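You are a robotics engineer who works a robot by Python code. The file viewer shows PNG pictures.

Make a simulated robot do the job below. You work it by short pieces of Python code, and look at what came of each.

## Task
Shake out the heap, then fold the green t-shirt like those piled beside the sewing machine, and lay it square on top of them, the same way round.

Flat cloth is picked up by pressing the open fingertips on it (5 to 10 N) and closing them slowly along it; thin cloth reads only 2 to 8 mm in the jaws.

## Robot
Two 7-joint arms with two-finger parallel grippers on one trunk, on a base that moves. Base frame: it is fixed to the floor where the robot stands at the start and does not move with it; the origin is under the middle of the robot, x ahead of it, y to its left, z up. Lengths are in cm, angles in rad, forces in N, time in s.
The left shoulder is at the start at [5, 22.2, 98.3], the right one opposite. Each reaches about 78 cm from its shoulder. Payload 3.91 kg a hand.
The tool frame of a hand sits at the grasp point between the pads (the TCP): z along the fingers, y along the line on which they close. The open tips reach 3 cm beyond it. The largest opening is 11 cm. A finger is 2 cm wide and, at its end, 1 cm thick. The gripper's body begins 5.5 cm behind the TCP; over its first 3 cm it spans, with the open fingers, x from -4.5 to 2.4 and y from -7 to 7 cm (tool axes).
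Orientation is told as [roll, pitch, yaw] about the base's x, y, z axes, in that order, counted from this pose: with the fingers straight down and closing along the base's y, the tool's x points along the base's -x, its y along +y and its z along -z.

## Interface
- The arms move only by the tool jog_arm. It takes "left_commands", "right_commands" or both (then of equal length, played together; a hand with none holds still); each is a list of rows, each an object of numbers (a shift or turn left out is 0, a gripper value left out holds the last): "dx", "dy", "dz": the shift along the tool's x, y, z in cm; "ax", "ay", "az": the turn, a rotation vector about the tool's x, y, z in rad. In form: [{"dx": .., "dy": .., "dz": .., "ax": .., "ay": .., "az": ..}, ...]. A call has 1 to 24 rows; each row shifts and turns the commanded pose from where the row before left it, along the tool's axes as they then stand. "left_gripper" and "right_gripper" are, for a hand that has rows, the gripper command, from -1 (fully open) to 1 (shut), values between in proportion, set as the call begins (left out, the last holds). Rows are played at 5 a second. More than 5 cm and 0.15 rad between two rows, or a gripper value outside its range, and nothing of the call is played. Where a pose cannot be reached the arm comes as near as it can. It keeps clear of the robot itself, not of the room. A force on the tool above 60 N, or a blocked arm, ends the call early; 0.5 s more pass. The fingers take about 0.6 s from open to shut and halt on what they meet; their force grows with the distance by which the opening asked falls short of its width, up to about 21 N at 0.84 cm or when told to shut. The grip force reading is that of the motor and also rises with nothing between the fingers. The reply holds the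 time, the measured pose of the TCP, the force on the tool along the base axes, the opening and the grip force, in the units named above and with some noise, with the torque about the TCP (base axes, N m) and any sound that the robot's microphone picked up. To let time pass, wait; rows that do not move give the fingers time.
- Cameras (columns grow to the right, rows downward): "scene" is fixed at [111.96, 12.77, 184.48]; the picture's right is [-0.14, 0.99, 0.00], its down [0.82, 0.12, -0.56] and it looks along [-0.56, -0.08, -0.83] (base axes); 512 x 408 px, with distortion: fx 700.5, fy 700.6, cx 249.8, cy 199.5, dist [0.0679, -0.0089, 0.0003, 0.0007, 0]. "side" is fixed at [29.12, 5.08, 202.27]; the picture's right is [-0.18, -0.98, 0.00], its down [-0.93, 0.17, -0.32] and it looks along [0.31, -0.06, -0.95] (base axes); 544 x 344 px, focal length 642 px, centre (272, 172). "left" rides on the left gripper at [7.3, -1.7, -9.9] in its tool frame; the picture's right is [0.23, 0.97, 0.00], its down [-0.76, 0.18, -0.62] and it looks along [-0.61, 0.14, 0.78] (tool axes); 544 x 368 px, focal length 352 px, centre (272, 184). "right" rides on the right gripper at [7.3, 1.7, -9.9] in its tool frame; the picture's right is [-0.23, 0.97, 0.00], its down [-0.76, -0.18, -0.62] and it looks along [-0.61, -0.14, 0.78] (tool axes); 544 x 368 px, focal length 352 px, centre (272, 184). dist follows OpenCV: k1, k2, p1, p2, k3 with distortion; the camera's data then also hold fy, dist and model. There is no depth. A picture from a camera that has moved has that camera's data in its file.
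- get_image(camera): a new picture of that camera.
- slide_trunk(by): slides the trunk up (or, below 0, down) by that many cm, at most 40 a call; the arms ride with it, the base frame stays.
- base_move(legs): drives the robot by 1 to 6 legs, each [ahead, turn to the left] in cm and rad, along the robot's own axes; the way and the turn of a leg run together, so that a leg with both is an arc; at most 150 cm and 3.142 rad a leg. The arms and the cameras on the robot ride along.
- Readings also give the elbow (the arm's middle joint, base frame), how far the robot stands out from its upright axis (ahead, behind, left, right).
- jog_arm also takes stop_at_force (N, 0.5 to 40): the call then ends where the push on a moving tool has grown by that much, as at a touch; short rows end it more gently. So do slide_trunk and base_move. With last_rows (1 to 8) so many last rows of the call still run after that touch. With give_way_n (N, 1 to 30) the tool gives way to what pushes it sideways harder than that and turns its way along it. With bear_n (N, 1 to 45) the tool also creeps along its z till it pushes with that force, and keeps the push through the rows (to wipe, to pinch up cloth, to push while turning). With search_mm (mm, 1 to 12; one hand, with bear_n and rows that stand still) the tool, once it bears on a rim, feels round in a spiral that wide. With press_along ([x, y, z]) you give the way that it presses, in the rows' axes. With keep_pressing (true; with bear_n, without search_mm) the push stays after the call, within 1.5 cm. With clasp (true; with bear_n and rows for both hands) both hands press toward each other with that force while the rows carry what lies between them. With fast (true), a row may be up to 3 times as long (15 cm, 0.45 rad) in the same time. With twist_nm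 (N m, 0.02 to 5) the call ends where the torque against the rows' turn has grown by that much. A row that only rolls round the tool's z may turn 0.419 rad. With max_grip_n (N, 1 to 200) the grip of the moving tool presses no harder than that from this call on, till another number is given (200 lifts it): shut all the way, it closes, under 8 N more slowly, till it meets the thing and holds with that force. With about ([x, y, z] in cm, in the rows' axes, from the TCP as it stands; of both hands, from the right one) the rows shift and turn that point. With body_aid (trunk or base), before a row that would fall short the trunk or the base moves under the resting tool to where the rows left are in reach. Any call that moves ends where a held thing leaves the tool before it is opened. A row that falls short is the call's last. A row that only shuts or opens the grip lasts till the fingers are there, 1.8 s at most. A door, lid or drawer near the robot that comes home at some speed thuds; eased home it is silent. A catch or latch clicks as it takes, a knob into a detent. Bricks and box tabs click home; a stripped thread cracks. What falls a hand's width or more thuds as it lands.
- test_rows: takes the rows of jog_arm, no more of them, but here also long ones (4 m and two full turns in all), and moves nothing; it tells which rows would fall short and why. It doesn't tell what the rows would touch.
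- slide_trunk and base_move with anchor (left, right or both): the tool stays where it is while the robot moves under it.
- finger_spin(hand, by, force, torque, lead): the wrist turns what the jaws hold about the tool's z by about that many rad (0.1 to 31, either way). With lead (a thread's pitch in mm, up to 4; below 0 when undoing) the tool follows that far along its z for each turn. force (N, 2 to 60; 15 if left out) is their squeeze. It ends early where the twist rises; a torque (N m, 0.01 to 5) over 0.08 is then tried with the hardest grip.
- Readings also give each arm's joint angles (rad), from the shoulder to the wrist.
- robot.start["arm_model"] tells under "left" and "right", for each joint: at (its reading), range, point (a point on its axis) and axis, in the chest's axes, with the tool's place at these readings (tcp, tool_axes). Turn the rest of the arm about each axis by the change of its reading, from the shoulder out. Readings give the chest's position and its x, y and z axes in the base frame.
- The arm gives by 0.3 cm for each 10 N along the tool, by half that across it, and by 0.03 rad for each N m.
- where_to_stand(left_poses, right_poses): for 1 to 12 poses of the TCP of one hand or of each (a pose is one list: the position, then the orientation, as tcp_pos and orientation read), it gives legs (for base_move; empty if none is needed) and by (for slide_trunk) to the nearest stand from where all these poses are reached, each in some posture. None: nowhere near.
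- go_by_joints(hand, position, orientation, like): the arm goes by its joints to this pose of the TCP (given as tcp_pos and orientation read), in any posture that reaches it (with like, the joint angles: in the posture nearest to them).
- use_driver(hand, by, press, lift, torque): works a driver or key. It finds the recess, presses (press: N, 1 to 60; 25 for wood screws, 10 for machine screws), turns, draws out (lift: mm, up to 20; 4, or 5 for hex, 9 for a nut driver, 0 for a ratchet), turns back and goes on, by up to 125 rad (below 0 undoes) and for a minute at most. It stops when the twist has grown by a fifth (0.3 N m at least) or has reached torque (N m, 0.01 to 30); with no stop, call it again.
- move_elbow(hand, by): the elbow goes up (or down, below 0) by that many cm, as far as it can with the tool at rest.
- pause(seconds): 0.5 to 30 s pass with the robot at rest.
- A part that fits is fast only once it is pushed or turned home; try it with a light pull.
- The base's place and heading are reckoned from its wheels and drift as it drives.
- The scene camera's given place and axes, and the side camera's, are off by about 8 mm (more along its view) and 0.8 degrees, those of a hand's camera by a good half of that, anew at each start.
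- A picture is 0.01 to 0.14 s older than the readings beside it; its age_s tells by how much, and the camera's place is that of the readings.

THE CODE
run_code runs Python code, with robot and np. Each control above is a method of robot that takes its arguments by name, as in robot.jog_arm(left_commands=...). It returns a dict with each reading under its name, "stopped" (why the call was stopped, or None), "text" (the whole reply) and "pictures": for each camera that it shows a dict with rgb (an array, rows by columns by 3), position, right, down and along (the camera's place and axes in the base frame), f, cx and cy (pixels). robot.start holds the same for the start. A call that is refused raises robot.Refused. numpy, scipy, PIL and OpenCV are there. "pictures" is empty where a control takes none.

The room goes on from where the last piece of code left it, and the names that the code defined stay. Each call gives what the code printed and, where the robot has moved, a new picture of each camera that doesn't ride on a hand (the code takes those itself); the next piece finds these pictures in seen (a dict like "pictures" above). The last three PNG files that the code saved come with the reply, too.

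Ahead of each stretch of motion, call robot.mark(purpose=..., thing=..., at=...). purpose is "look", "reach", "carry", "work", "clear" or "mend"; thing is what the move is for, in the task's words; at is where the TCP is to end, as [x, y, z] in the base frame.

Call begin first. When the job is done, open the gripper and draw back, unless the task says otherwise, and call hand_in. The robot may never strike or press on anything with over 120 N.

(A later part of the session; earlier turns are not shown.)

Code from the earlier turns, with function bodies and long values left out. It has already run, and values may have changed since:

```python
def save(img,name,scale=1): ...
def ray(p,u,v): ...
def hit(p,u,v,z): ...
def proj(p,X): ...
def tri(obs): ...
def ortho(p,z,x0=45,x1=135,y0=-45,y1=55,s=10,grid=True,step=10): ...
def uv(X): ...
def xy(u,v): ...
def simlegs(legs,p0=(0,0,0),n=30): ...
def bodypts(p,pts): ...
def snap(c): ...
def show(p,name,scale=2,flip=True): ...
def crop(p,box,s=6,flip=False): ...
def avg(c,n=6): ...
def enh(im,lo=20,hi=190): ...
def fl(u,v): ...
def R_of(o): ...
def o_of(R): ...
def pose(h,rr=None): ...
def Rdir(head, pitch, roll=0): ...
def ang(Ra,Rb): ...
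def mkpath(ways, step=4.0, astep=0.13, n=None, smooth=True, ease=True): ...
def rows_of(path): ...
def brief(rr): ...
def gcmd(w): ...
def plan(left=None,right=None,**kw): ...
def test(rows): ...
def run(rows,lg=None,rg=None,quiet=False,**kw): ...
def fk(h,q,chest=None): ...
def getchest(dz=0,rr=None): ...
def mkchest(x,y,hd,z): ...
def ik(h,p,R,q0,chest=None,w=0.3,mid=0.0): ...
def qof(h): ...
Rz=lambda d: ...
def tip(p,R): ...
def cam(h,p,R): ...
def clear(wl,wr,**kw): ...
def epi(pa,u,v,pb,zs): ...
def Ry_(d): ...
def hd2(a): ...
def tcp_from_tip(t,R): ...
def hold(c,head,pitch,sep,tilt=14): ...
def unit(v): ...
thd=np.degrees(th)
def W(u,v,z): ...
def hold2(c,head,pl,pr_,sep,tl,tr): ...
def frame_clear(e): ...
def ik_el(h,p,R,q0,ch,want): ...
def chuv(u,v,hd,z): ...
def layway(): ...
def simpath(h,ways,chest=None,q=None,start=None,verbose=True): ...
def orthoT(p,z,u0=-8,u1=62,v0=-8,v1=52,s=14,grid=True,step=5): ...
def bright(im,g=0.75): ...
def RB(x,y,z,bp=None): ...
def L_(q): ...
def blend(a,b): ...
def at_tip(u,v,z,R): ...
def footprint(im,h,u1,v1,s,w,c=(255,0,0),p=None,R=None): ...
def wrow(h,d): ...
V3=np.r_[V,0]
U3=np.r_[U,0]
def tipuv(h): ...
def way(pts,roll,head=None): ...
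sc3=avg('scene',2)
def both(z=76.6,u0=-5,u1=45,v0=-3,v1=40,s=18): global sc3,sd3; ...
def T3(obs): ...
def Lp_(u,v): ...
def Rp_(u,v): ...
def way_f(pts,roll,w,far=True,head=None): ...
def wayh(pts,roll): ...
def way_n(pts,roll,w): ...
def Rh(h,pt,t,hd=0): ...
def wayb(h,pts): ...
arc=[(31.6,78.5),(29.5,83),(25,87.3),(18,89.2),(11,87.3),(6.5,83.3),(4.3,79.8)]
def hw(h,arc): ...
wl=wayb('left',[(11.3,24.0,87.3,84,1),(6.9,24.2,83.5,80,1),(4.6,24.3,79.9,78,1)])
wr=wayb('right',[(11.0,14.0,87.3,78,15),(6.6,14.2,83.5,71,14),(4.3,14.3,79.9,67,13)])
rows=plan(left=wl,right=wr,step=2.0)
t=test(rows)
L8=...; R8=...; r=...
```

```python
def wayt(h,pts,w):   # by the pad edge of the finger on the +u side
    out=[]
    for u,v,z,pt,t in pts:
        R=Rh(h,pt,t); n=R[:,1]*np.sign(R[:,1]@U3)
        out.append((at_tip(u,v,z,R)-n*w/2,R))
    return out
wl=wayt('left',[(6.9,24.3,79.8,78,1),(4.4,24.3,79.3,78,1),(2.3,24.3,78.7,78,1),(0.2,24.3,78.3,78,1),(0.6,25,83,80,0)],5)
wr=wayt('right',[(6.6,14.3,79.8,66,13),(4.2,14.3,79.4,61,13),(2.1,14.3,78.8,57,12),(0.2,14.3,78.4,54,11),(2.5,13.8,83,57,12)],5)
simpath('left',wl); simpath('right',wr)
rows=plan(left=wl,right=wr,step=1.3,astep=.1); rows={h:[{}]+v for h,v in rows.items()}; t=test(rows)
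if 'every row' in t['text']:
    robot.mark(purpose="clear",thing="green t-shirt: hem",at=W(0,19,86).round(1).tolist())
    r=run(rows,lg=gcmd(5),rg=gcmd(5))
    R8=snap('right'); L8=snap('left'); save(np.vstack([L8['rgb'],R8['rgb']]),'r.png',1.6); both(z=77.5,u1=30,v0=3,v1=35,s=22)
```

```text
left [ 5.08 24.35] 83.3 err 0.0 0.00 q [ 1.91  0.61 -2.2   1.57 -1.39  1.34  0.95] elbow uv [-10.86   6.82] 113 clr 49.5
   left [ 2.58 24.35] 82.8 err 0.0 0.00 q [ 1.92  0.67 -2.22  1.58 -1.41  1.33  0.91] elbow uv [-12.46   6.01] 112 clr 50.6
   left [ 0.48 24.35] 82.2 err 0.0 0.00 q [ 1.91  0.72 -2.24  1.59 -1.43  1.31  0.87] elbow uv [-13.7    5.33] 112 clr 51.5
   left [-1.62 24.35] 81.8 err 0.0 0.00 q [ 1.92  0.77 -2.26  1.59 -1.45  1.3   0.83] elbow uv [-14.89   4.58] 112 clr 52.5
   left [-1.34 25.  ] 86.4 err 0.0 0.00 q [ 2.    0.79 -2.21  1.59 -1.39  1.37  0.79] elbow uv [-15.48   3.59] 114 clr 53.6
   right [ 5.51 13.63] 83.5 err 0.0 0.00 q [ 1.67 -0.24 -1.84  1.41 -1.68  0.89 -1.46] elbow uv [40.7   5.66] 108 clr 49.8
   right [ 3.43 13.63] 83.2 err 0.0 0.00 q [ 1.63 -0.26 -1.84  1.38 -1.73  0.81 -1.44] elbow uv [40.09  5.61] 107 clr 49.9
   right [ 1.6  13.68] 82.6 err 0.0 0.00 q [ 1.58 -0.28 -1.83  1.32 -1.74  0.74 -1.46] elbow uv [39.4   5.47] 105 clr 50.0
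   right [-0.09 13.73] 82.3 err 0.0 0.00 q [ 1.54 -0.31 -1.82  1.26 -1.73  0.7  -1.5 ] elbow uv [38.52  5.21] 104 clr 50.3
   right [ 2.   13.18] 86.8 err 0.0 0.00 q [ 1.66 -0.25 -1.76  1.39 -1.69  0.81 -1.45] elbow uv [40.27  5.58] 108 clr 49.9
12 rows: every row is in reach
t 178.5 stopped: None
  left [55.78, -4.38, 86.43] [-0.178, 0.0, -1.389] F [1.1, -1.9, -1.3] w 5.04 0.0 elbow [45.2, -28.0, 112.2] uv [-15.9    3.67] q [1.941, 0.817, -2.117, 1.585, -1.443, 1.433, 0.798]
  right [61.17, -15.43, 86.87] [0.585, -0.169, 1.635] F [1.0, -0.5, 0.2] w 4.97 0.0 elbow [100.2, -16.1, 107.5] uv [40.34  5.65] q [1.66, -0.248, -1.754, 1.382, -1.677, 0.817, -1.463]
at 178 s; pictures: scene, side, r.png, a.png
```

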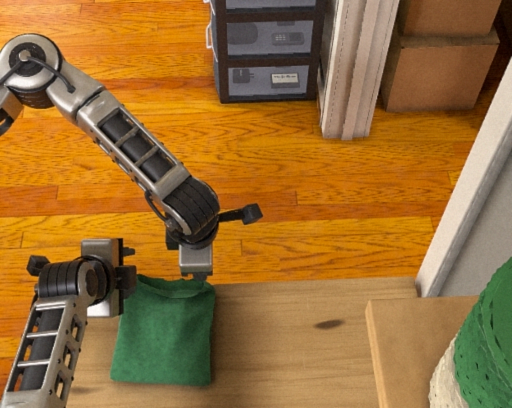

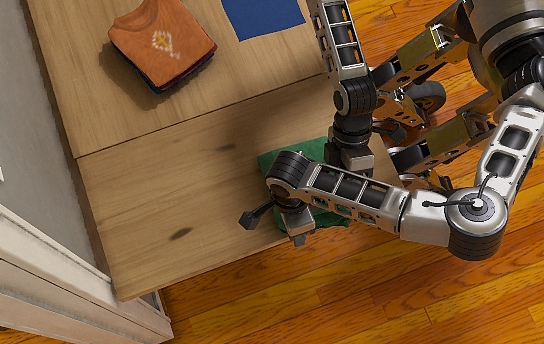

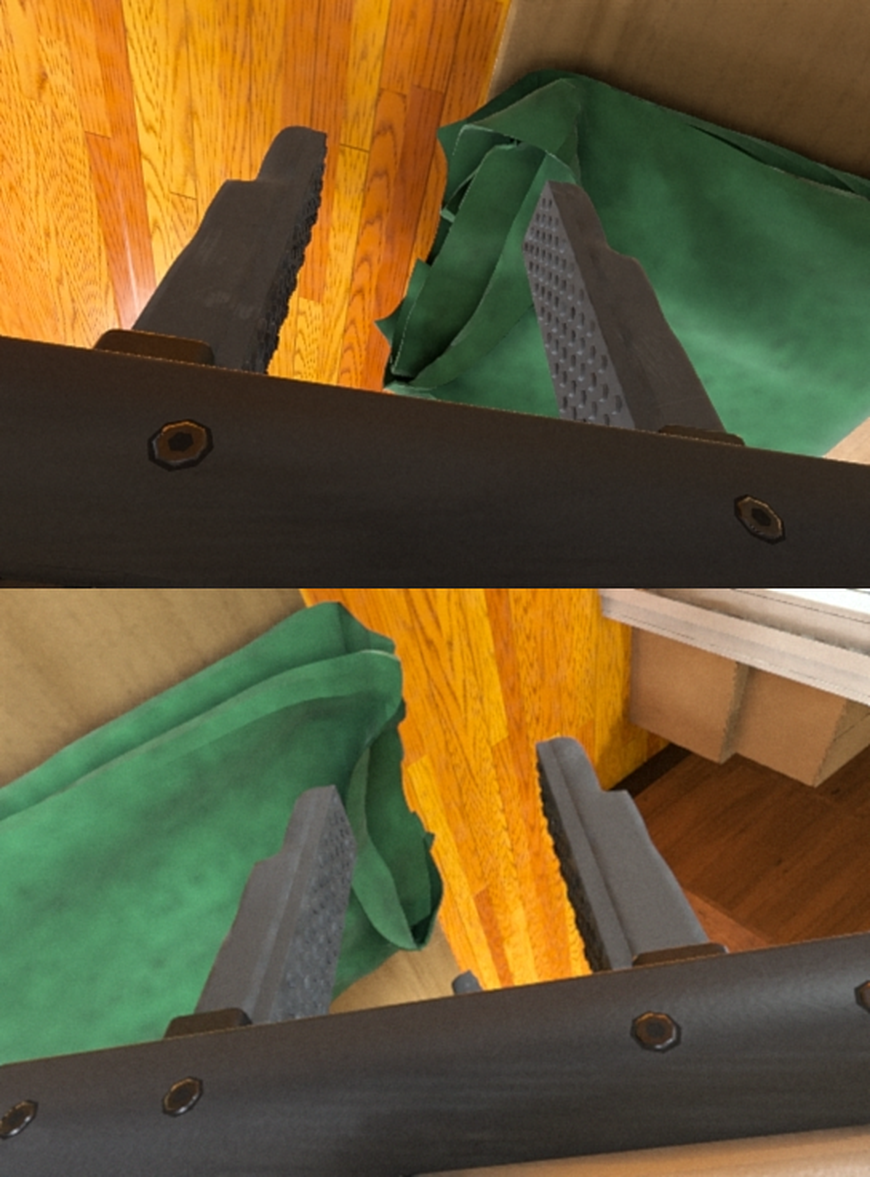

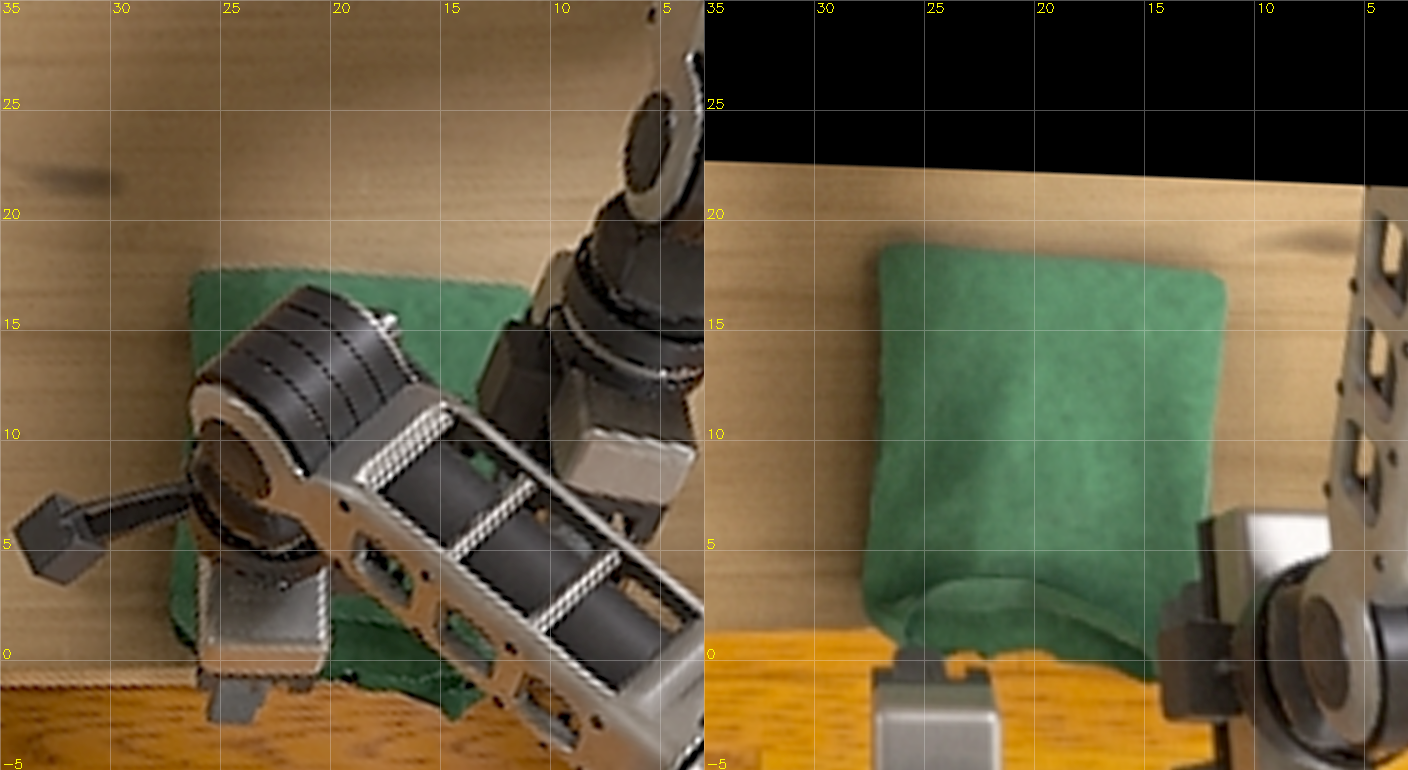

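```python
L8=avg('left',2); R8=avg('right',2)
for z in (78.5,79.5,80.5):
    print(z,'L lip',[uv(hit(L8,*Lp_(*a),z)) for a in [(505,300),(478,335),(440,380)]],'R lip',[uv(hit(R8,*Rp_(*a),z)) for a in [(348,790),(356,880),(385,935)]])
save(np.hstack([crop(L8,(220,30,380,260),4),crop(R8,(150,0,310,230),4)]),'l.png')
save(crop(sc3,(100,265,230,395),7),'a.png')
```

```text
78.5 L lip [array([ 1.37, 19.48]), array([ 0.87, 17.36]), array([-0.  , 14.17])] R lip [array([ 0.99, 16.56]), array([ 2.27, 20.6 ]), array([ 2.28, 24.67])]
79.5 L lip [array([ 1.22, 20.2 ]), array([ 0.75, 18.2 ]), array([-0.08, 15.19])] R lip [array([ 1.25, 15.79]), array([ 2.44, 19.58]), array([ 2.45, 23.4 ])]
80.5 L lip [array([ 1.06, 20.93]), array([ 0.62, 19.04]), array([-0.16, 16.21])] R lip [array([ 1.5 , 15.01]), array([ 2.62, 18.56]), array([ 2.63, 22.13])]
at 178 s; pictures: l.png, a.png
```

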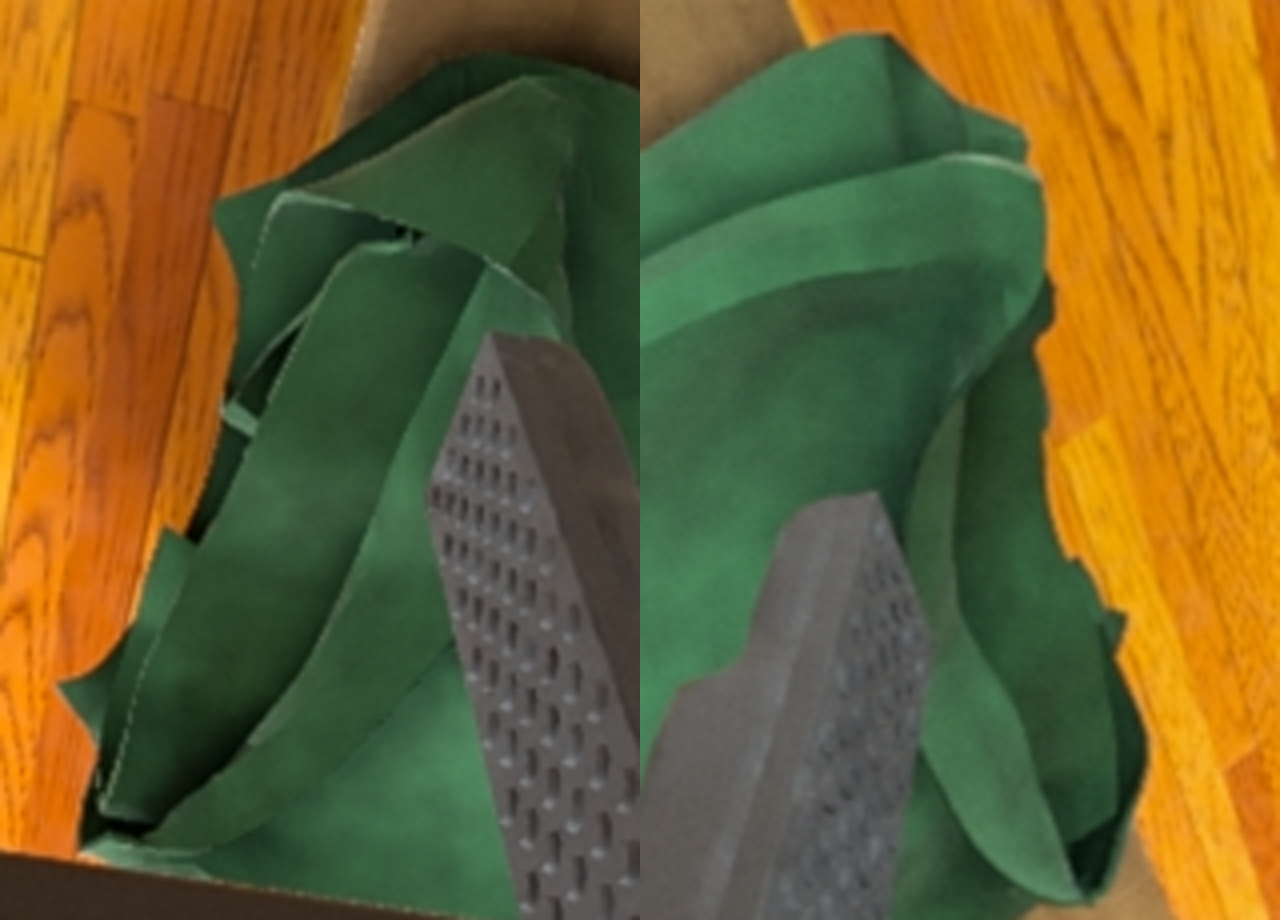

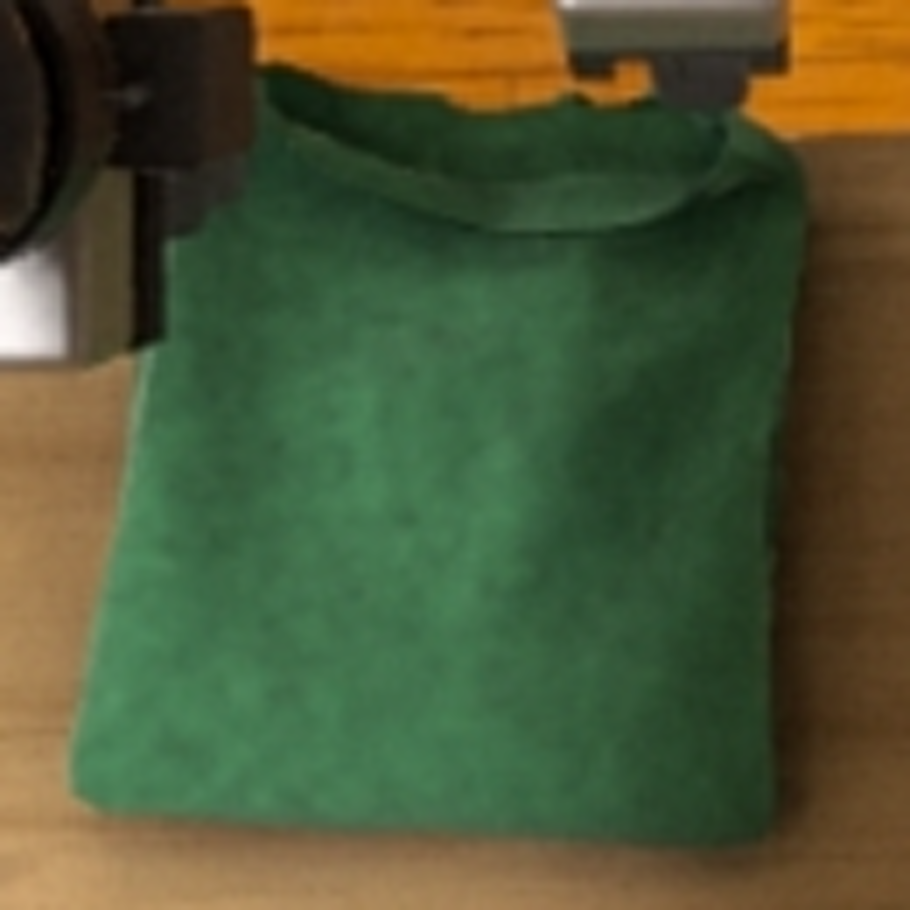

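```python
def Rc(axis,pt,tau,roll=90):
    # fingers lie in the plane of the packet's axis (table degrees), pitch from pointing -axis (0) over down (90) to +axis (180); tau: skew toward the far side
    return Rdir(thd+axis+180,pt,roll)@Ry_(-tau if roll==90 else tau)
def wayc(pts,roll=90):
    out=[]
    for u,v,z,ax_,pt,tau in pts:
        R=Rc(ax_,pt,tau,roll); out.append((at_tip(u,v,z,R),R))
    return out
tau=15
carry=[(21,19,82,-4,48,tau),(15.5,19.3,77.8,-4,46,tau),(15,19.3,86,-4,65,tau),(20,21,98,0,90,tau),(38,32,103,14,115,tau),(56,40.5,101,20,130,tau),(51,38.7,96,20,133,tau),(45,36.5,90,20,137,tau),(40.8,35,85,20,140,tau),(35,33,88,20,135,tau)]
print(Rc(0,90,15,90)[:,2]@V3,Rc(0,90,15,-90)[:,2]@V3)
simpath('right',wayc(carry,90))
mid=Rdir(thd+180,60,180)
simpath('right',[(at_tip(15,15,88,mid),mid)]+wayc(carry,-90))
```

```text
0.25881904510252074 0.25881904510252074
   right [22.88 18.09] 84.2 err 0.0 0.00 q [ 1.61  0.46 -1.87  1.85 -1.85  0.54 -1.53] elbow uv [60.8   2.71] 106 clr 49.3
   right [17.45 18.39] 79.9 err 0.0 0.00 q [ 1.46  0.29 -1.85  1.7  -2.04  0.51 -1.41] elbow uv [56.17  4.51] 102 clr 51.0
   right [16.17 18.44] 88.6 err 0.0 0.00 q [ 1.75  0.11 -1.77  1.63 -1.66  0.94 -1.53] elbow uv [51.03  5.6 ] 110 clr 49.9
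   right [20.   20.22] 100.9 err 0.0 0.00 q [ 2.02 -0.03 -1.67  1.3  -1.36  1.49 -1.92] elbow uv [46.34  3.55] 118 clr 50.2
   right [37.   30.95] 105.6 err 0.0 0.00 q [ 2.07  0.08 -1.85  1.01 -1.54  1.62 -2.69] elbow uv [49.68  2.82] 119 clr 52.1
   right [54.52 39.13] 103.2 err 0.7 0.06 q [ 2.09  0.21 -2.31  0.95 -1.57  1.21 -2.97] elbow uv [54.08  2.05] 119 clr 52.6
   right [49.41 37.29] 98.1 err 0.0 0.00 q [ 2.05  0.13 -2.34  1.04 -1.61  1.23 -2.83] elbow uv [51.75  3.1 ] 118 clr 52.4
   right [43.27 35.05] 92.0 err 0.0 0.00 q [ 1.98 -0.01 -2.38  1.15 -1.69  1.26 -2.56] elbow uv [47.82  4.35] 116 clr 51.2
   right [38.98 33.51] 86.9 err 0.0 0.00 q [ 1.88 -0.14 -2.42  1.12 -1.73  1.3  -2.42] elbow uv [44.03  5.25] 113 clr 50.3
   right [33.34 31.57] 90.0 err 0.0 0.00 q [ 1.95 -0.2  -2.3   1.11 -1.63  1.37 -2.44] elbow uv [42.12  4.48] 115 clr 50.6
   right [16.5 15. ] 90.6 err 0.0 0.00 q [ 1.69  0.19 -1.66  1.6  -1.3   1.   -0.32] elbow uv [53.18  5.4 ] 109 clr 49.3
   right [22.88 18.09] 84.2 err 0.0 0.00 q [ 1.58  0.47 -1.83  1.85 -1.85  0.57  1.59] elbow uv [60.99  2.61] 105 clr 50.3
   right [17.45 18.39] 79.9 err 0.0 0.00 q [ 1.44  0.3  -1.82  1.7  -2.04  0.53  1.71] elbow uv [56.33  4.36] 101 clr 51.1
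   right [16.17 18.44] 88.6 err 0.0 0.00 q [ 1.72  0.12 -1.74  1.63 -1.68  0.96  1.61] elbow uv [51.15  5.68] 110 clr 49.8
   right [20.   20.22] 100.9 err 0.0 0.00 q [ 2.   -0.03 -1.65  1.3  -1.38  1.51  1.22] elbow uv [46.39  3.73] 118 clr 50.1
   right [37.   30.95] 105.6 err 0.0 0.00 q [ 2.06  0.08 -1.83  1.02 -1.56  1.64  0.45] elbow uv [49.77  2.93] 119 clr 52.0
   right [54.52 39.13] 103.2 err 0.0 0.00 q [ 1.96  0.24 -2.    0.82 -1.78  1.36  0.02] elbow uv [54.74  3.31] 116 clr 52.2
   right [49.41 37.29] 98.1 err 0.0 0.00 q [ 1.93  0.22 -2.05  1.04 -1.86  1.38  0.29] elbow uv [54.09  3.79] 115 clr 51.7
   right [43.27 35.05] 92.0 err 0.0 0.00 q [ 1.85  0.1  -2.1   1.15 -1.95  1.43  0.54] elbow uv [50.77  5.14] 113 clr 50.4
   right [38.98 33.51] 86.9 err 0.0 0.00 q [ 1.75 -0.03 -2.15  1.12 -2.    1.47  0.67] elbow uv [47.1   6.02] 110 clr 49.5
   right [33.34 31.57] 90.0 err 0.0 0.00 q [ 1.8  -0.1  -2.04  1.12 -1.9   1.54  0.67] elbow uv [44.79  5.69] 111 clr 49.6
at 178 s; pictures: none, as the robot has not moved
```

```python
mid0=Rdir(thd+180,60,130); mid1=Rdir(thd+180,60,185); mid2=Rdir(thd+180,56,225)
pre=wayc([(21.5,19.0,81,-4,48,tau)],-90)[0]
wr=[(at_tip(12,13,87,mid0),mid0),(at_tip(21,14,87,mid1),mid1),(at_tip(23,16.5,85,mid2),mid2),pre]
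wl=wayt('left',[(3,23,83.3,82,0),(4.2,20.8,81.5,82,0),(3.9,20.6,79.3,82,0),(1.5,20.6,78.8,82,0)],5)
wl2=wayt('left',[(-1.7,20.6,78.3,82,0),(-3.5,19.5,82,82,0),(-6,12,91,85,0)],5)
simpath('left',wl+wl2); simpath('right',wr); clear(wl,wr)
rows=plan(left=wl[:3],right=wr[:3],step=3.5,astep=.14); t=test(rows)
if 'every row' in t['text']:
    robot.mark(purpose="reach",thing="fold edge of the folded green t-shirt",at=pre[0].round(1).tolist())
    r=run(rows,quiet=True)
    robot.mark(purpose="mend",thing="green t-shirt: stroke the hem's lip flat",at=wl2[0][0].round(1).tolist())
    rl=plan(left=[wl[3]]+wl2[:2],step=1.2)['left']; rr_=plan(right=[pre],n=len(rl))['right']
    rl+=[{}]*(len(rr_)-len(rl))
    r=run({'left':rl,'right':rr_},quiet=True)
    robot.mark(purpose="clear",thing="green t-shirt",at=wl2[2][0].round(1).tolist())
    r=run(plan(left=wl2[2:],step=3.5))
    R8=avg('right',2); L8=snap('left'); save(np.vstack([L8['rgb'],R8['rgb']]),'r.png',1.6); both(z=77.5,u1=30,v0=3,v1=35,s=22)
```

```text
left [ 0.94 23.  ] 86.6 err 0.0 0.00 q [ 1.96  0.83 -2.1   1.69 -1.43  1.42  0.88] elbow uv [-16.31   3.28] 112 clr 54.1
   left [ 2.14 20.8 ] 84.8 err 0.0 0.00 q [ 1.94  0.84 -2.12  1.79 -1.46  1.38  0.97] elbow uv [-16.54   3.22] 112 clr 54.2
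   left [ 1.84 20.6 ] 82.6 err 0.0 0.00 q [ 1.9   0.85 -2.14  1.79 -1.5   1.33  0.98] elbow uv [-16.6    3.41] 111 clr 54.0
   left [-0.56 20.6 ] 82.1 err 0.0 0.00 q [ 1.9   0.91 -2.16  1.79 -1.52  1.33  0.93] elbow uv [-17.97   2.27] 111 clr 55.5
   left [-3.76 20.6 ] 81.6 err 0.0 0.00 q [ 1.91  0.98 -2.18  1.78 -1.55  1.32  0.85] elbow uv [-19.62   0.69] 110 clr 57.4
   left [-5.56 19.5 ] 85.3 err 0.0 0.00 q [ 2.01  1.07 -2.16  1.83 -1.52  1.42  0.81] elbow uv [-21.34  -1.66] 111 clr 60.2
   left [-8.23 12.  ] 94.2 err 0.0 0.00 q [ 2.27  1.37 -2.06  2.08 -1.42  1.74  0.79] elbow uv [-25.61  -9.42] 110 clr 63.3
   right [13.5 13. ] 89.6 err 0.0 0.00 q [ 1.67  0.11 -1.65  1.61 -1.37  0.98 -1.09] elbow uv [50.91  5.89] 108 clr 49.3
   right [22.5 14. ] 89.6 err 0.0 0.00 q [ 1.73  0.38 -1.73  1.77 -1.26  0.95 -0.29] elbow uv [58.67  3.46] 109 clr 49.8
   right [24.68 16.5 ] 87.5 err 0.0 0.00 q [ 1.69  0.44 -1.8   1.7  -1.17  0.86  0.21] elbow uv [60.23  2.85] 108 clr 52.2
   right [23.38 18.09] 83.2 err 0.0 0.00 q [ 1.67  0.44 -1.98  1.85 -1.85  0.45  1.65] elbow uv [60.45  2.83] 107 clr 52.7
tips [11.7 11.9 12.4 13.2 14.  14.9 15.7 16.4 17.2 18.1 18.9 19.7 20.4 21.
 21.5 21.9 22.3 22.6 22.9 23.  22.9 22.9 23.  23.  23.1 23.1 23.1 23.1]
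cams [29.  28.7 28.2 27.6 27.  26.4 25.7 25.2 24.7 24.3 24.  23.8 23.7 23.7
 23.8 24.1 24.5 25.  25.6 26.3 27.1 28.2 29.3 30.5 31.6 32.6 33.6 34. ]
19 rows: every row is in reach
t 186.7 stopped: None
  left [51.25, -18.46, 94.18] [-0.089, -0.003, -1.391] F [1.3, -0.4, -0.4] w 5.04 0.0 elbow [37.9, -42.39, 109.0] uv [-25.63  -9.2 ] q [2.176, 1.374, -1.957, 2.079, -1.429, 1.765, 0.789]
  right [81.37, -6.87, 83.21] [-0.751, 0.201, -1.639] F [0.3, 0.0, -1.3] w 4.97 0.0 elbow [119.1, -15.3, 110.5] uv [59.08  3.09] q [1.791, 0.389, -2.121, 1.852, -1.859, 0.328, 1.754]
at 187 s; pictures: scene, side, r.png, a.png
```

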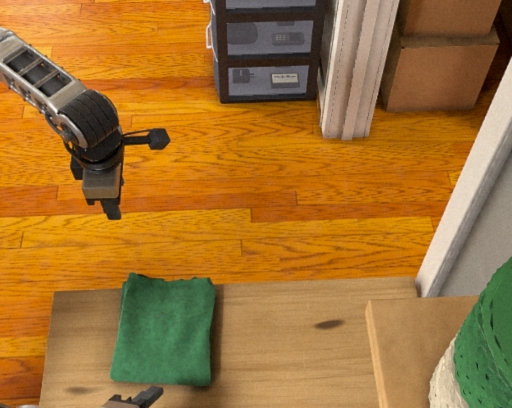

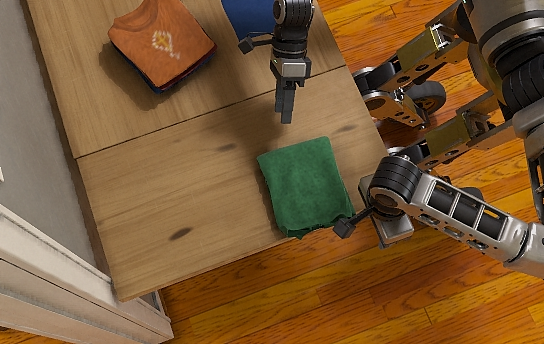

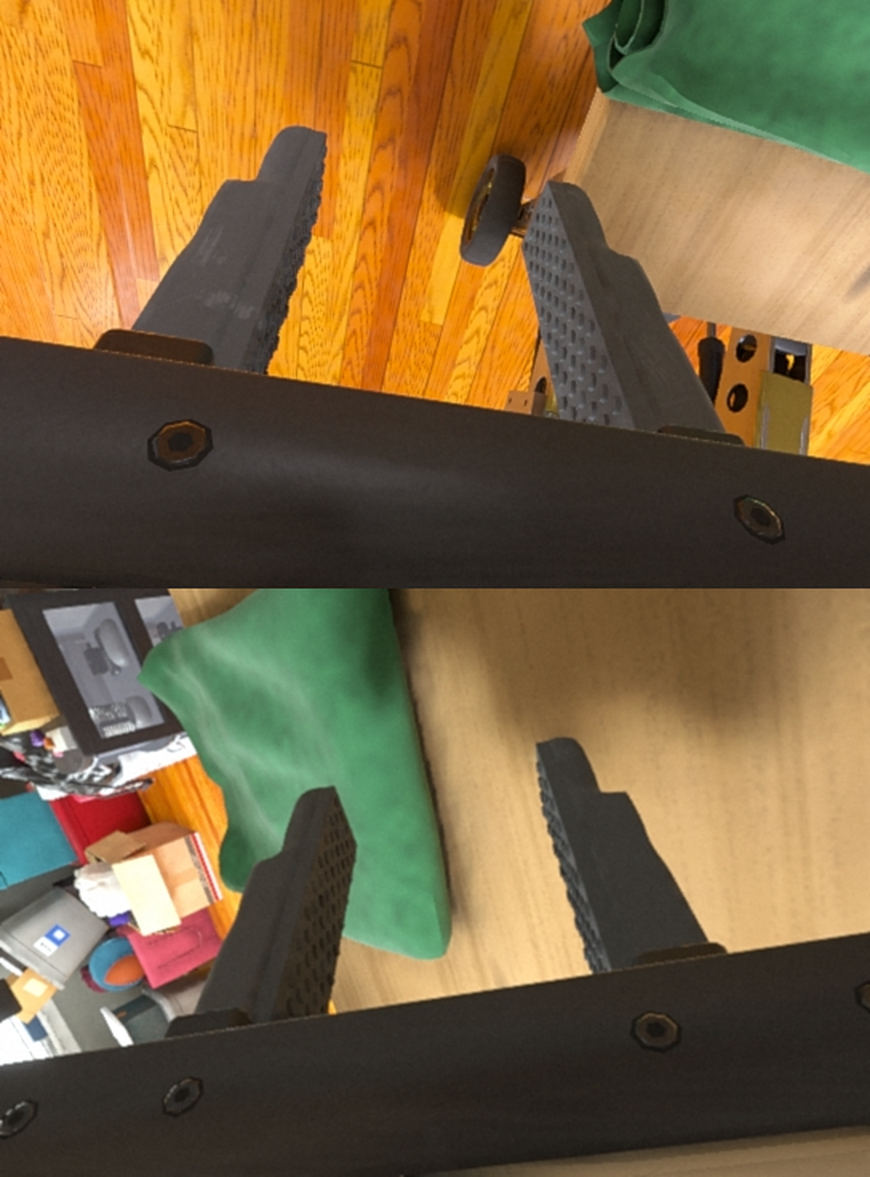

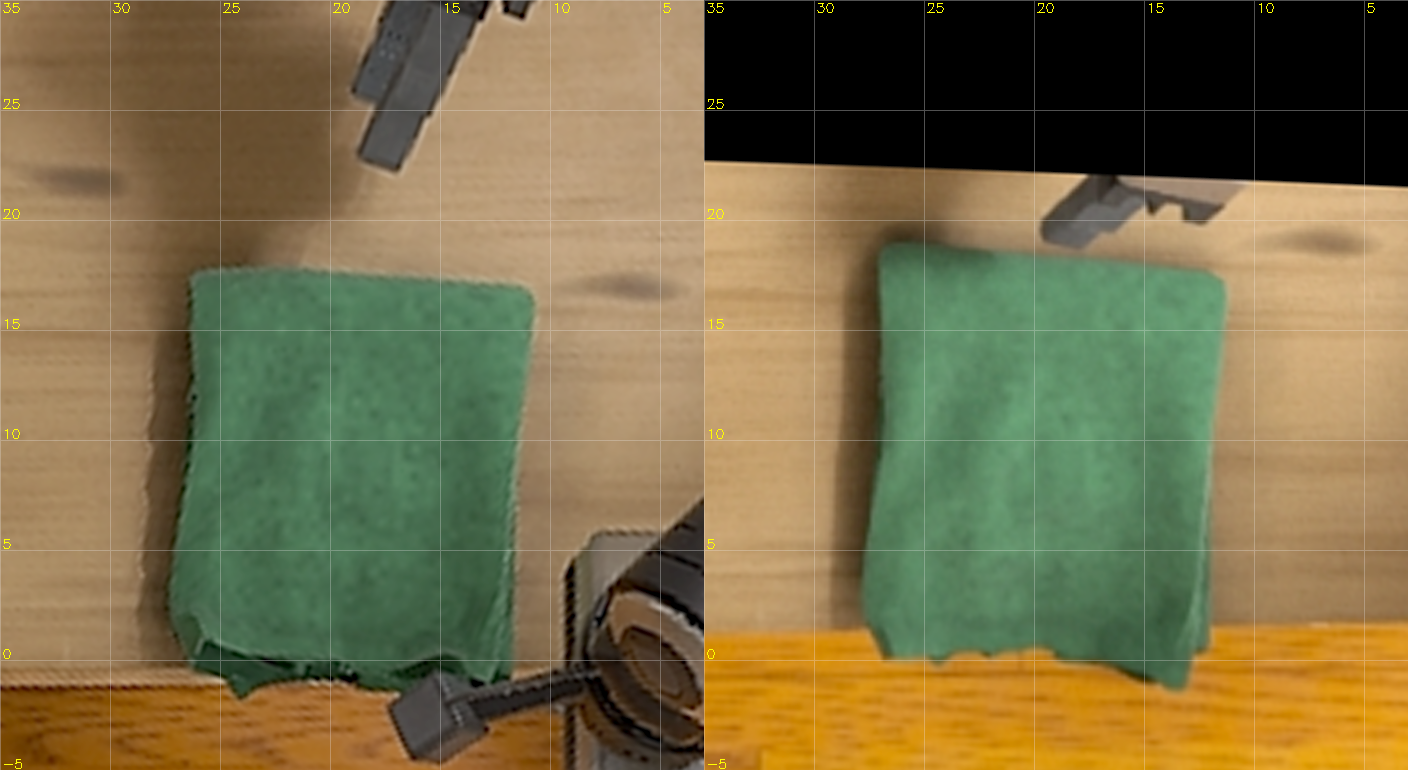

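```python
for z in (76.0,76.6,77.2):
    print(z,[uv(hit(R8,*Rp_(*a),z)) for a in [(397,620),(428,780),(448,930),(440,958)]])
save(crop(R8,(180,0,360,260),4),'r.png')
def lowest(p,R,w):
    body=[p+R@[x,y,z] for x in (-4.5,2.4) for y in (-7,7) for z in (-5.5,-8.5)]
    fing=[p+R@[x,s*(w/2+d),3] for x in (-1,1) for s in (-1,1) for d in (0,1)]
    return round(min(b[2] for b in body),2),round(min(b[2] for b in fing),2)
for pt in (38,42,46):
    R=Rc(-3.5,pt,12,-90); n=R[:,1]*np.sign(R[2,1])
    p=at_tip(17,19.2,76.9,R)+n*2.5
    print(pt,lowest(p,R,5),'upper pad',uv(p+3*R[:,2]+n*2.5),(p+3*R[:,2]+n*2.5)[2],'centre',uv(p+3*R[:,2]),(p+3*R[:,2])[2])
```

```text
76.0 [array([16.32, 24.18]), array([15.63, 18.38]), array([14.19, 11.4 ]), array([12.99,  9.68])]
76.6 [array([16.99, 24.09]), array([16.34, 18.53]), array([14.95, 11.83]), array([13.8 , 10.18])]
77.2 [array([17.66, 23.99]), array([17.04, 18.67]), array([15.71, 12.27]), array([14.61, 10.69])]
38 (np.float64(77.9), np.float64(75.98)) upper pad [13.93 19.39] 80.84005376803361 centre [15.46 19.29] 78.87002688401681
42 (np.float64(78.49), np.float64(76.02)) upper pad [13.66 19.4 ] 80.61572412738698 centre [15.33 19.3 ] 78.7578620636935
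46 (np.float64(79.08), np.float64(76.06)) upper pad [13.41 19.42] 80.37329185229498 centre [15.21 19.31] 78.6366459261475
at 187 s; pictures: r.png
```

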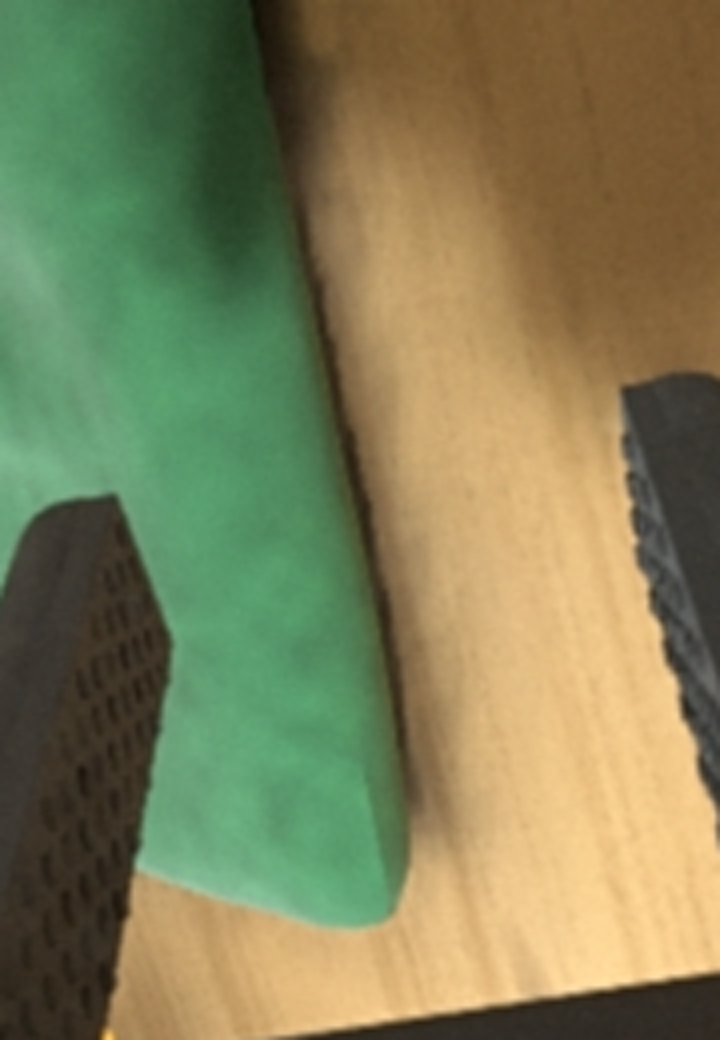

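```python
tau=13
robot.mark(purpose="reach",thing="fold edge of the folded green t-shirt",at=W(16,18.6,79.5).round(1).tolist())
wr=wayc([(17.5,19.2,80.8,-3.5,66,tau),(15.45,19.3,78.6,-3.5,79,tau),(15.2,19.3,77.4,-3.5,79,tau)],-90)
rows=plan(right=wr,step=1.5,astep=.11); t=test(rows)
r=run(rows,rg=gcmd(3.7),quiet=True)
r=run({'right':[{}]*8},bear_n=7); print(tipuv('right'))
R8=avg('right',2); show(R8,'r.png',2,False)
```

```text
8 rows: every row is in reach
t 190.5 stopped: None
  left [51.28, -18.47, 94.18] [-0.089, -0.002, -1.391] F [0.9, 0.2, -0.8] w 5.04 0.1 elbow [37.9, -42.4, 109.0] uv [-25.64  -9.21] q [2.175, 1.374, -1.957, 2.079, -1.431, 1.761, 0.789]
  right [73.43, -7.56, 79.6] [-0.194, 0.22, -1.497] F [0.3, -1.4, 6.8] w 3.64 0.0 elbow [102.6, -15.8, 111.0] uv [42.75  5.52] q [1.803, -0.171, -2.11, 1.384, -1.431, 0.848, 1.51]
[14.99 19.49 76.73]
at 191 s; pictures: scene, side, r.png
```

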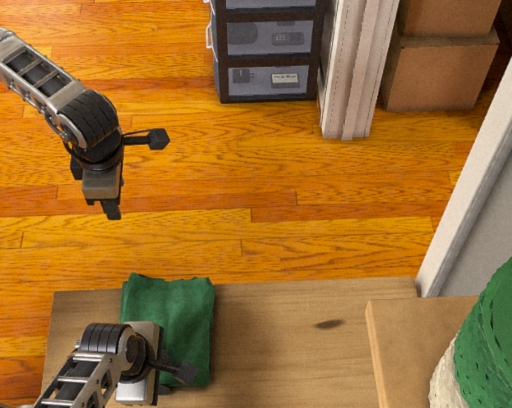

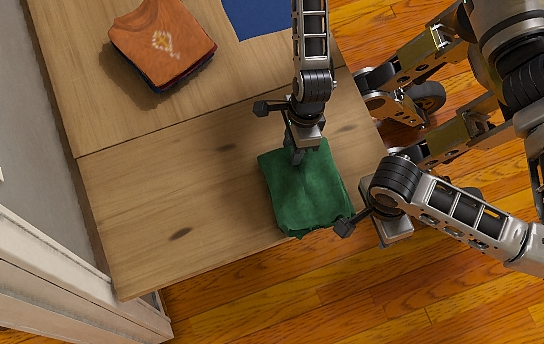

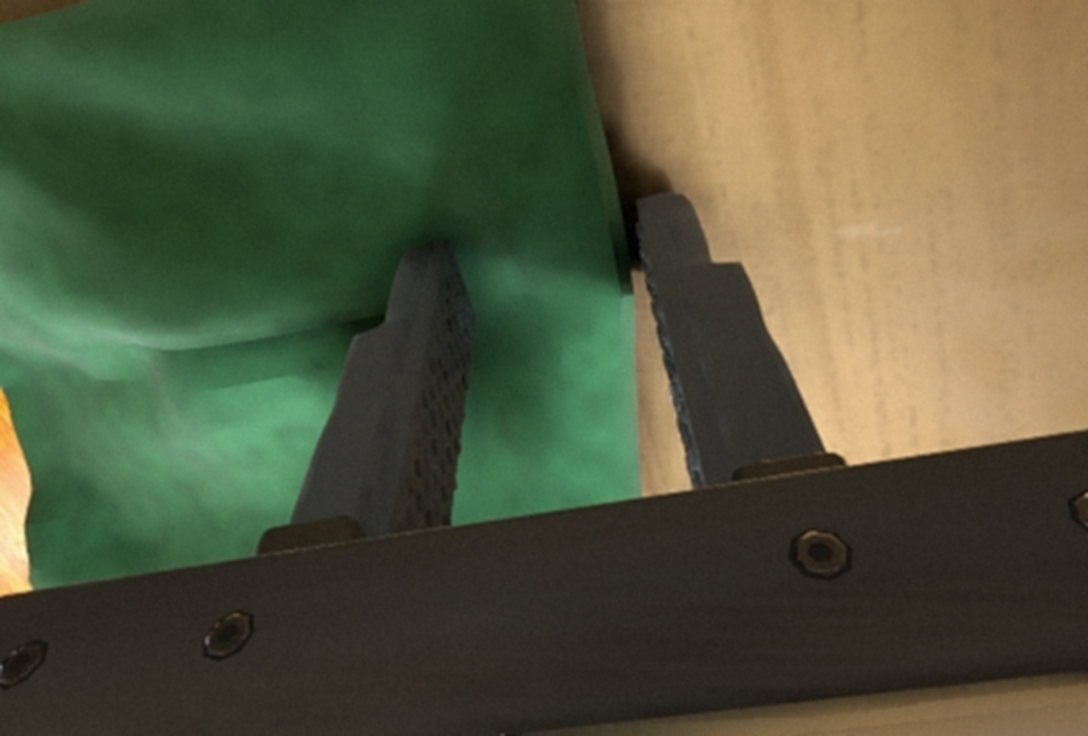

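```python
r=run({'right':[wrow('right',-0.27*U3)]*4+[{}]*5},rg=1,bear_n=7,max_grip_n=7); print(tipuv('right'))
R8=avg('right',2); show(R8,'r.png',2,False)
```

```text
t 193.4 stopped: None
  left [51.26, -18.46, 94.18] [-0.089, -0.002, -1.391] F [1.6, -0.1, -0.6] w 5.04 0.0 elbow [37.9, -42.4, 109.1] uv [-25.64  -9.21] q [2.176, 1.374, -1.957, 2.079, -1.431, 1.763, 0.789]
  right [72.15, -7.69, 79.49] [-0.206, 0.225, -1.499] F [-0.9, 1.2, 5.7] w 1.19 4.3 elbow [101.7, -16.0, 110.6] uv [41.83  5.48] q [1.789, -0.202, -2.103, 1.347, -1.433, 0.846, 1.513]
[13.68 19.61 76.63]
at 194 s; pictures: scene, side, r.png
```

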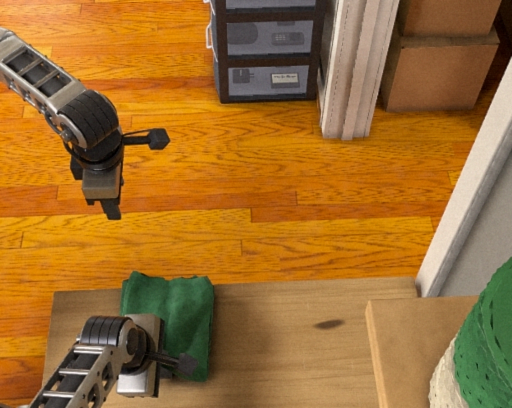

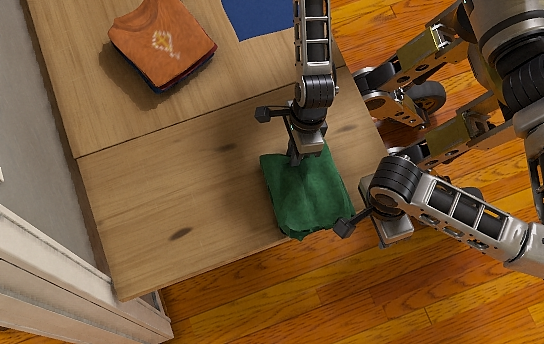

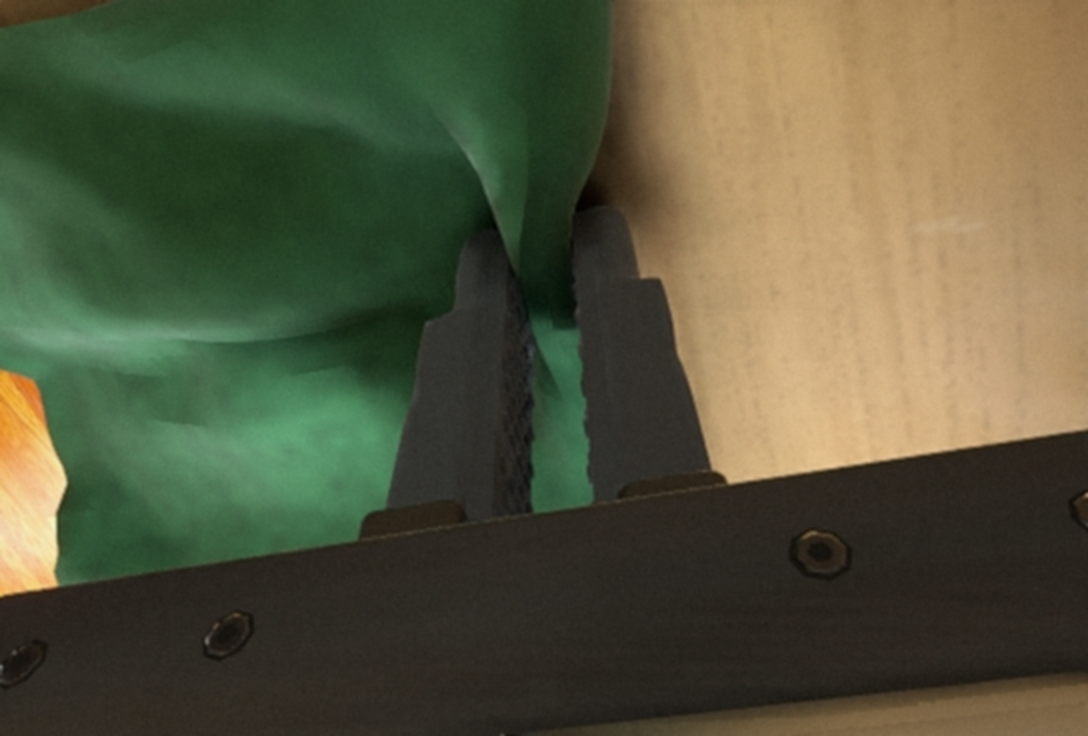

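```python
robot.mark(purpose="carry",thing="folded green t-shirt to the pile",at=W(39,33.5,87).round(1).tolist())
wr=wayc([(13.8,19.6,79.5,-3.5,78,tau),(14.2,19.7,85,-3.5,80,tau),(15.5,20,92,-3,88,tau),(18,21,98,0,100,tau)],-90)
rows=plan(right=wr,step=2.5); rows['right']=[{}]+rows['right']; t=test(rows)
r=run(rows,rg=1,max_grip_n=200)
R8=avg('right',2); L8=avg('left',2); sc3=avg('scene',2); sd3=avg('side',2)
save(np.vstack([L8['rgb'],R8['rgb']]),'r.png',1.5)
save(np.hstack([crop(sc3,(50,228,250,408),4),crop(sd3,(210,50,410,230),4)]),'a.png')
```

```text
11 rows: every row is in reach
t 196.3 stopped: None
  left [51.26, -18.42, 94.17] [-0.089, -0.002, -1.393] F [1.9, 0.0, -0.5] w 5.04 0.1 elbow [37.9, -42.4, 109.1] uv [-25.64  -9.21] q [2.176, 1.374, -1.957, 2.079, -1.431, 1.763, 0.789]
  right [75.11, -5.59, 100.52] [0.187, 0.218, -1.351] F [-0.4, 0.9, -0.7] w 0.66 10.9 elbow [99.6, -20.4, 119.6] uv [38.99  1.52] q [2.128, -0.283, -1.878, 1.023, -1.155, 1.555, 1.082]
at 197 s; pictures: scene, side, r.png, a.png
```

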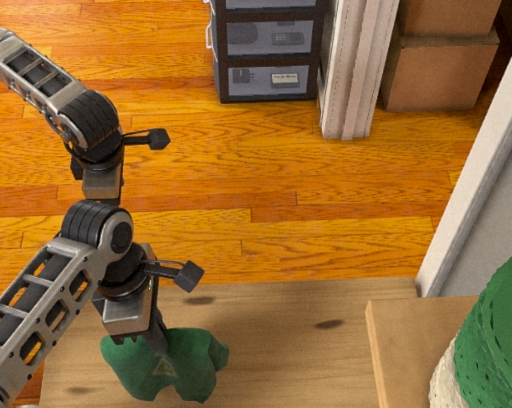

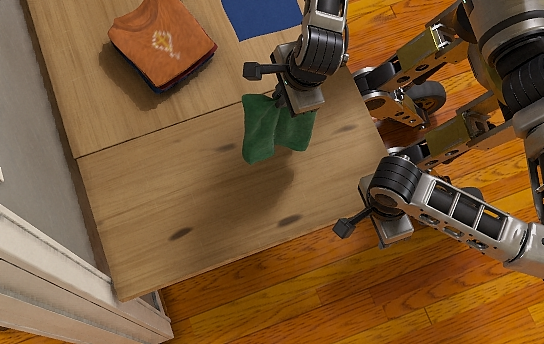

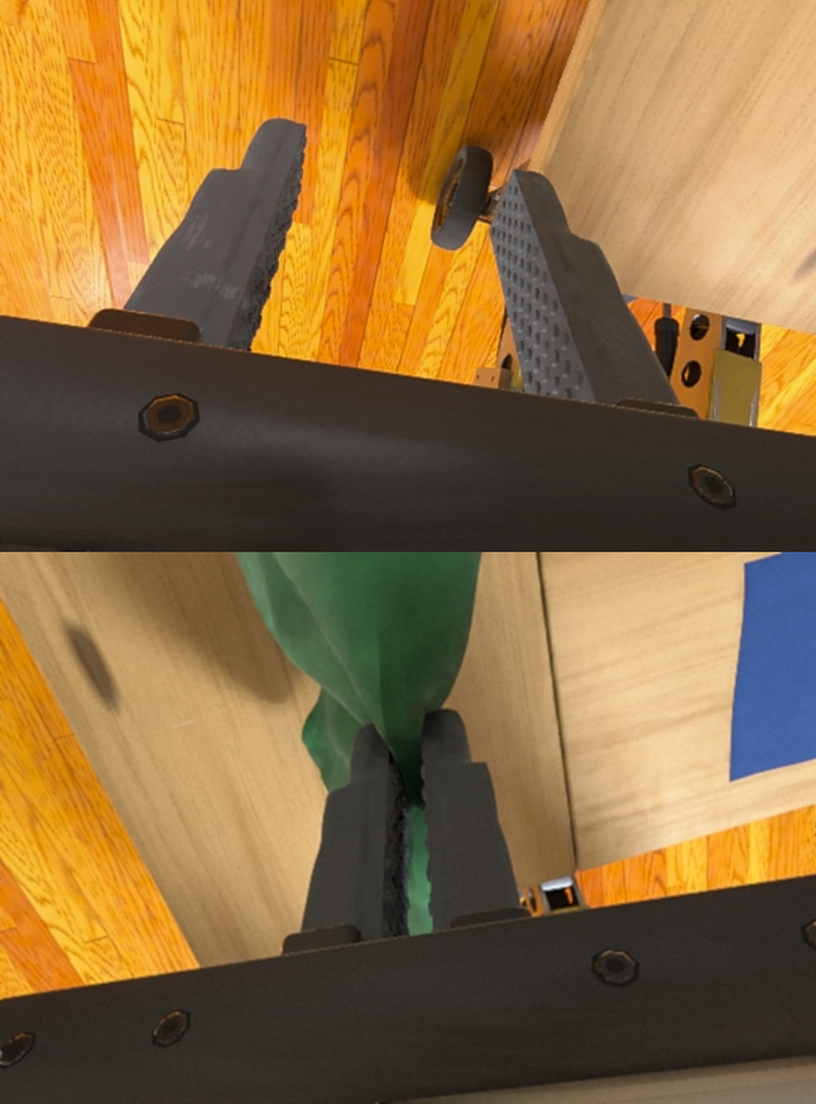

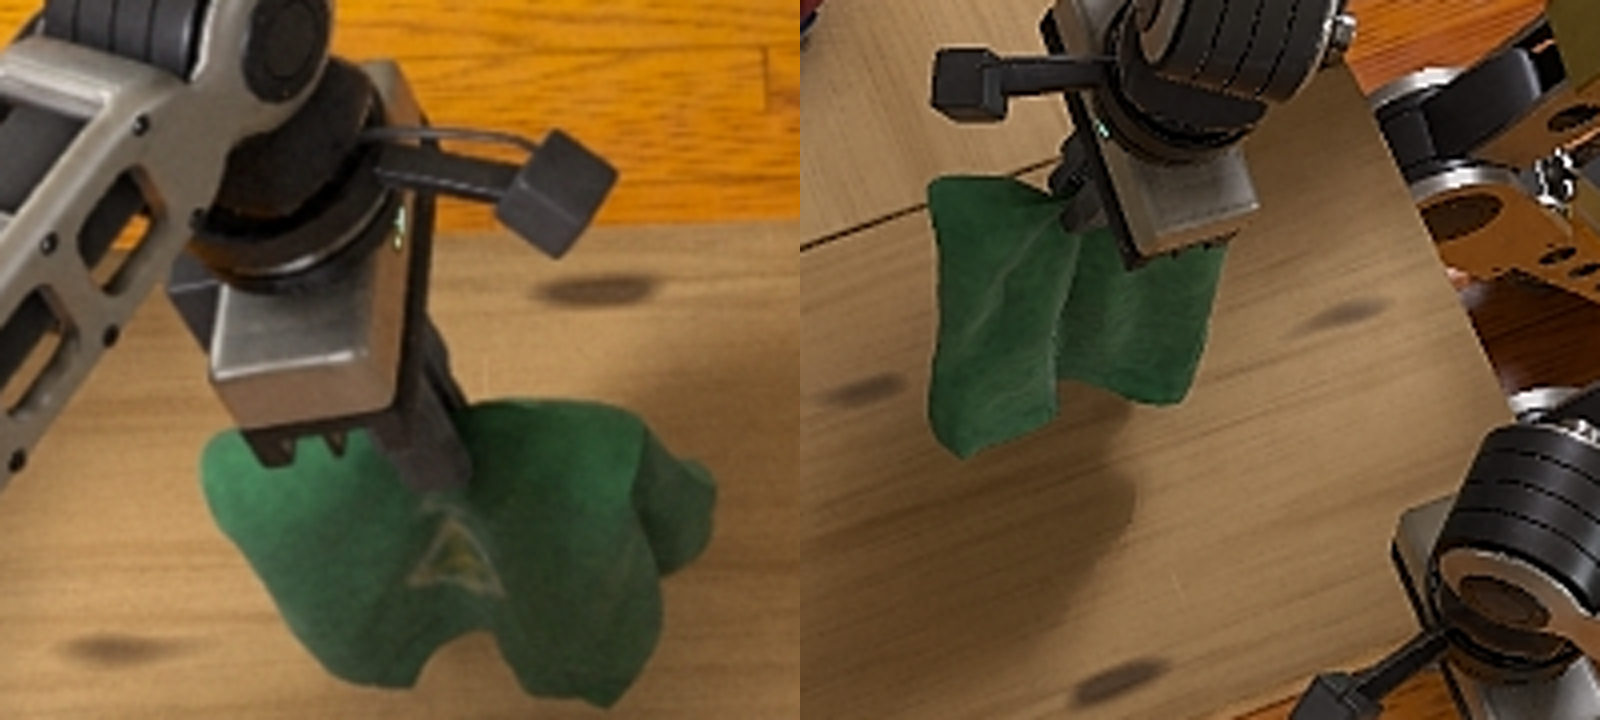

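```python
print(pose('right'), tipuv('right'))
ps=snap('side'); pr=snap('right'); pl=snap('left')
save(ps['rgb'],'a.png',2); save(pr['rgb'],'b.png',2); save(pl['rgb'],'c.png',2)
```

```text
(array([ 75.11,  -5.59, 100.52]), array([[-0.21,  0.97,  0.14],
       [ 0.95,  0.17,  0.25],
       [ 0.22,  0.18, -0.96]])) [18.04 21.09 97.64]
at 198 s; pictures: a.png, b.png, c.png
```

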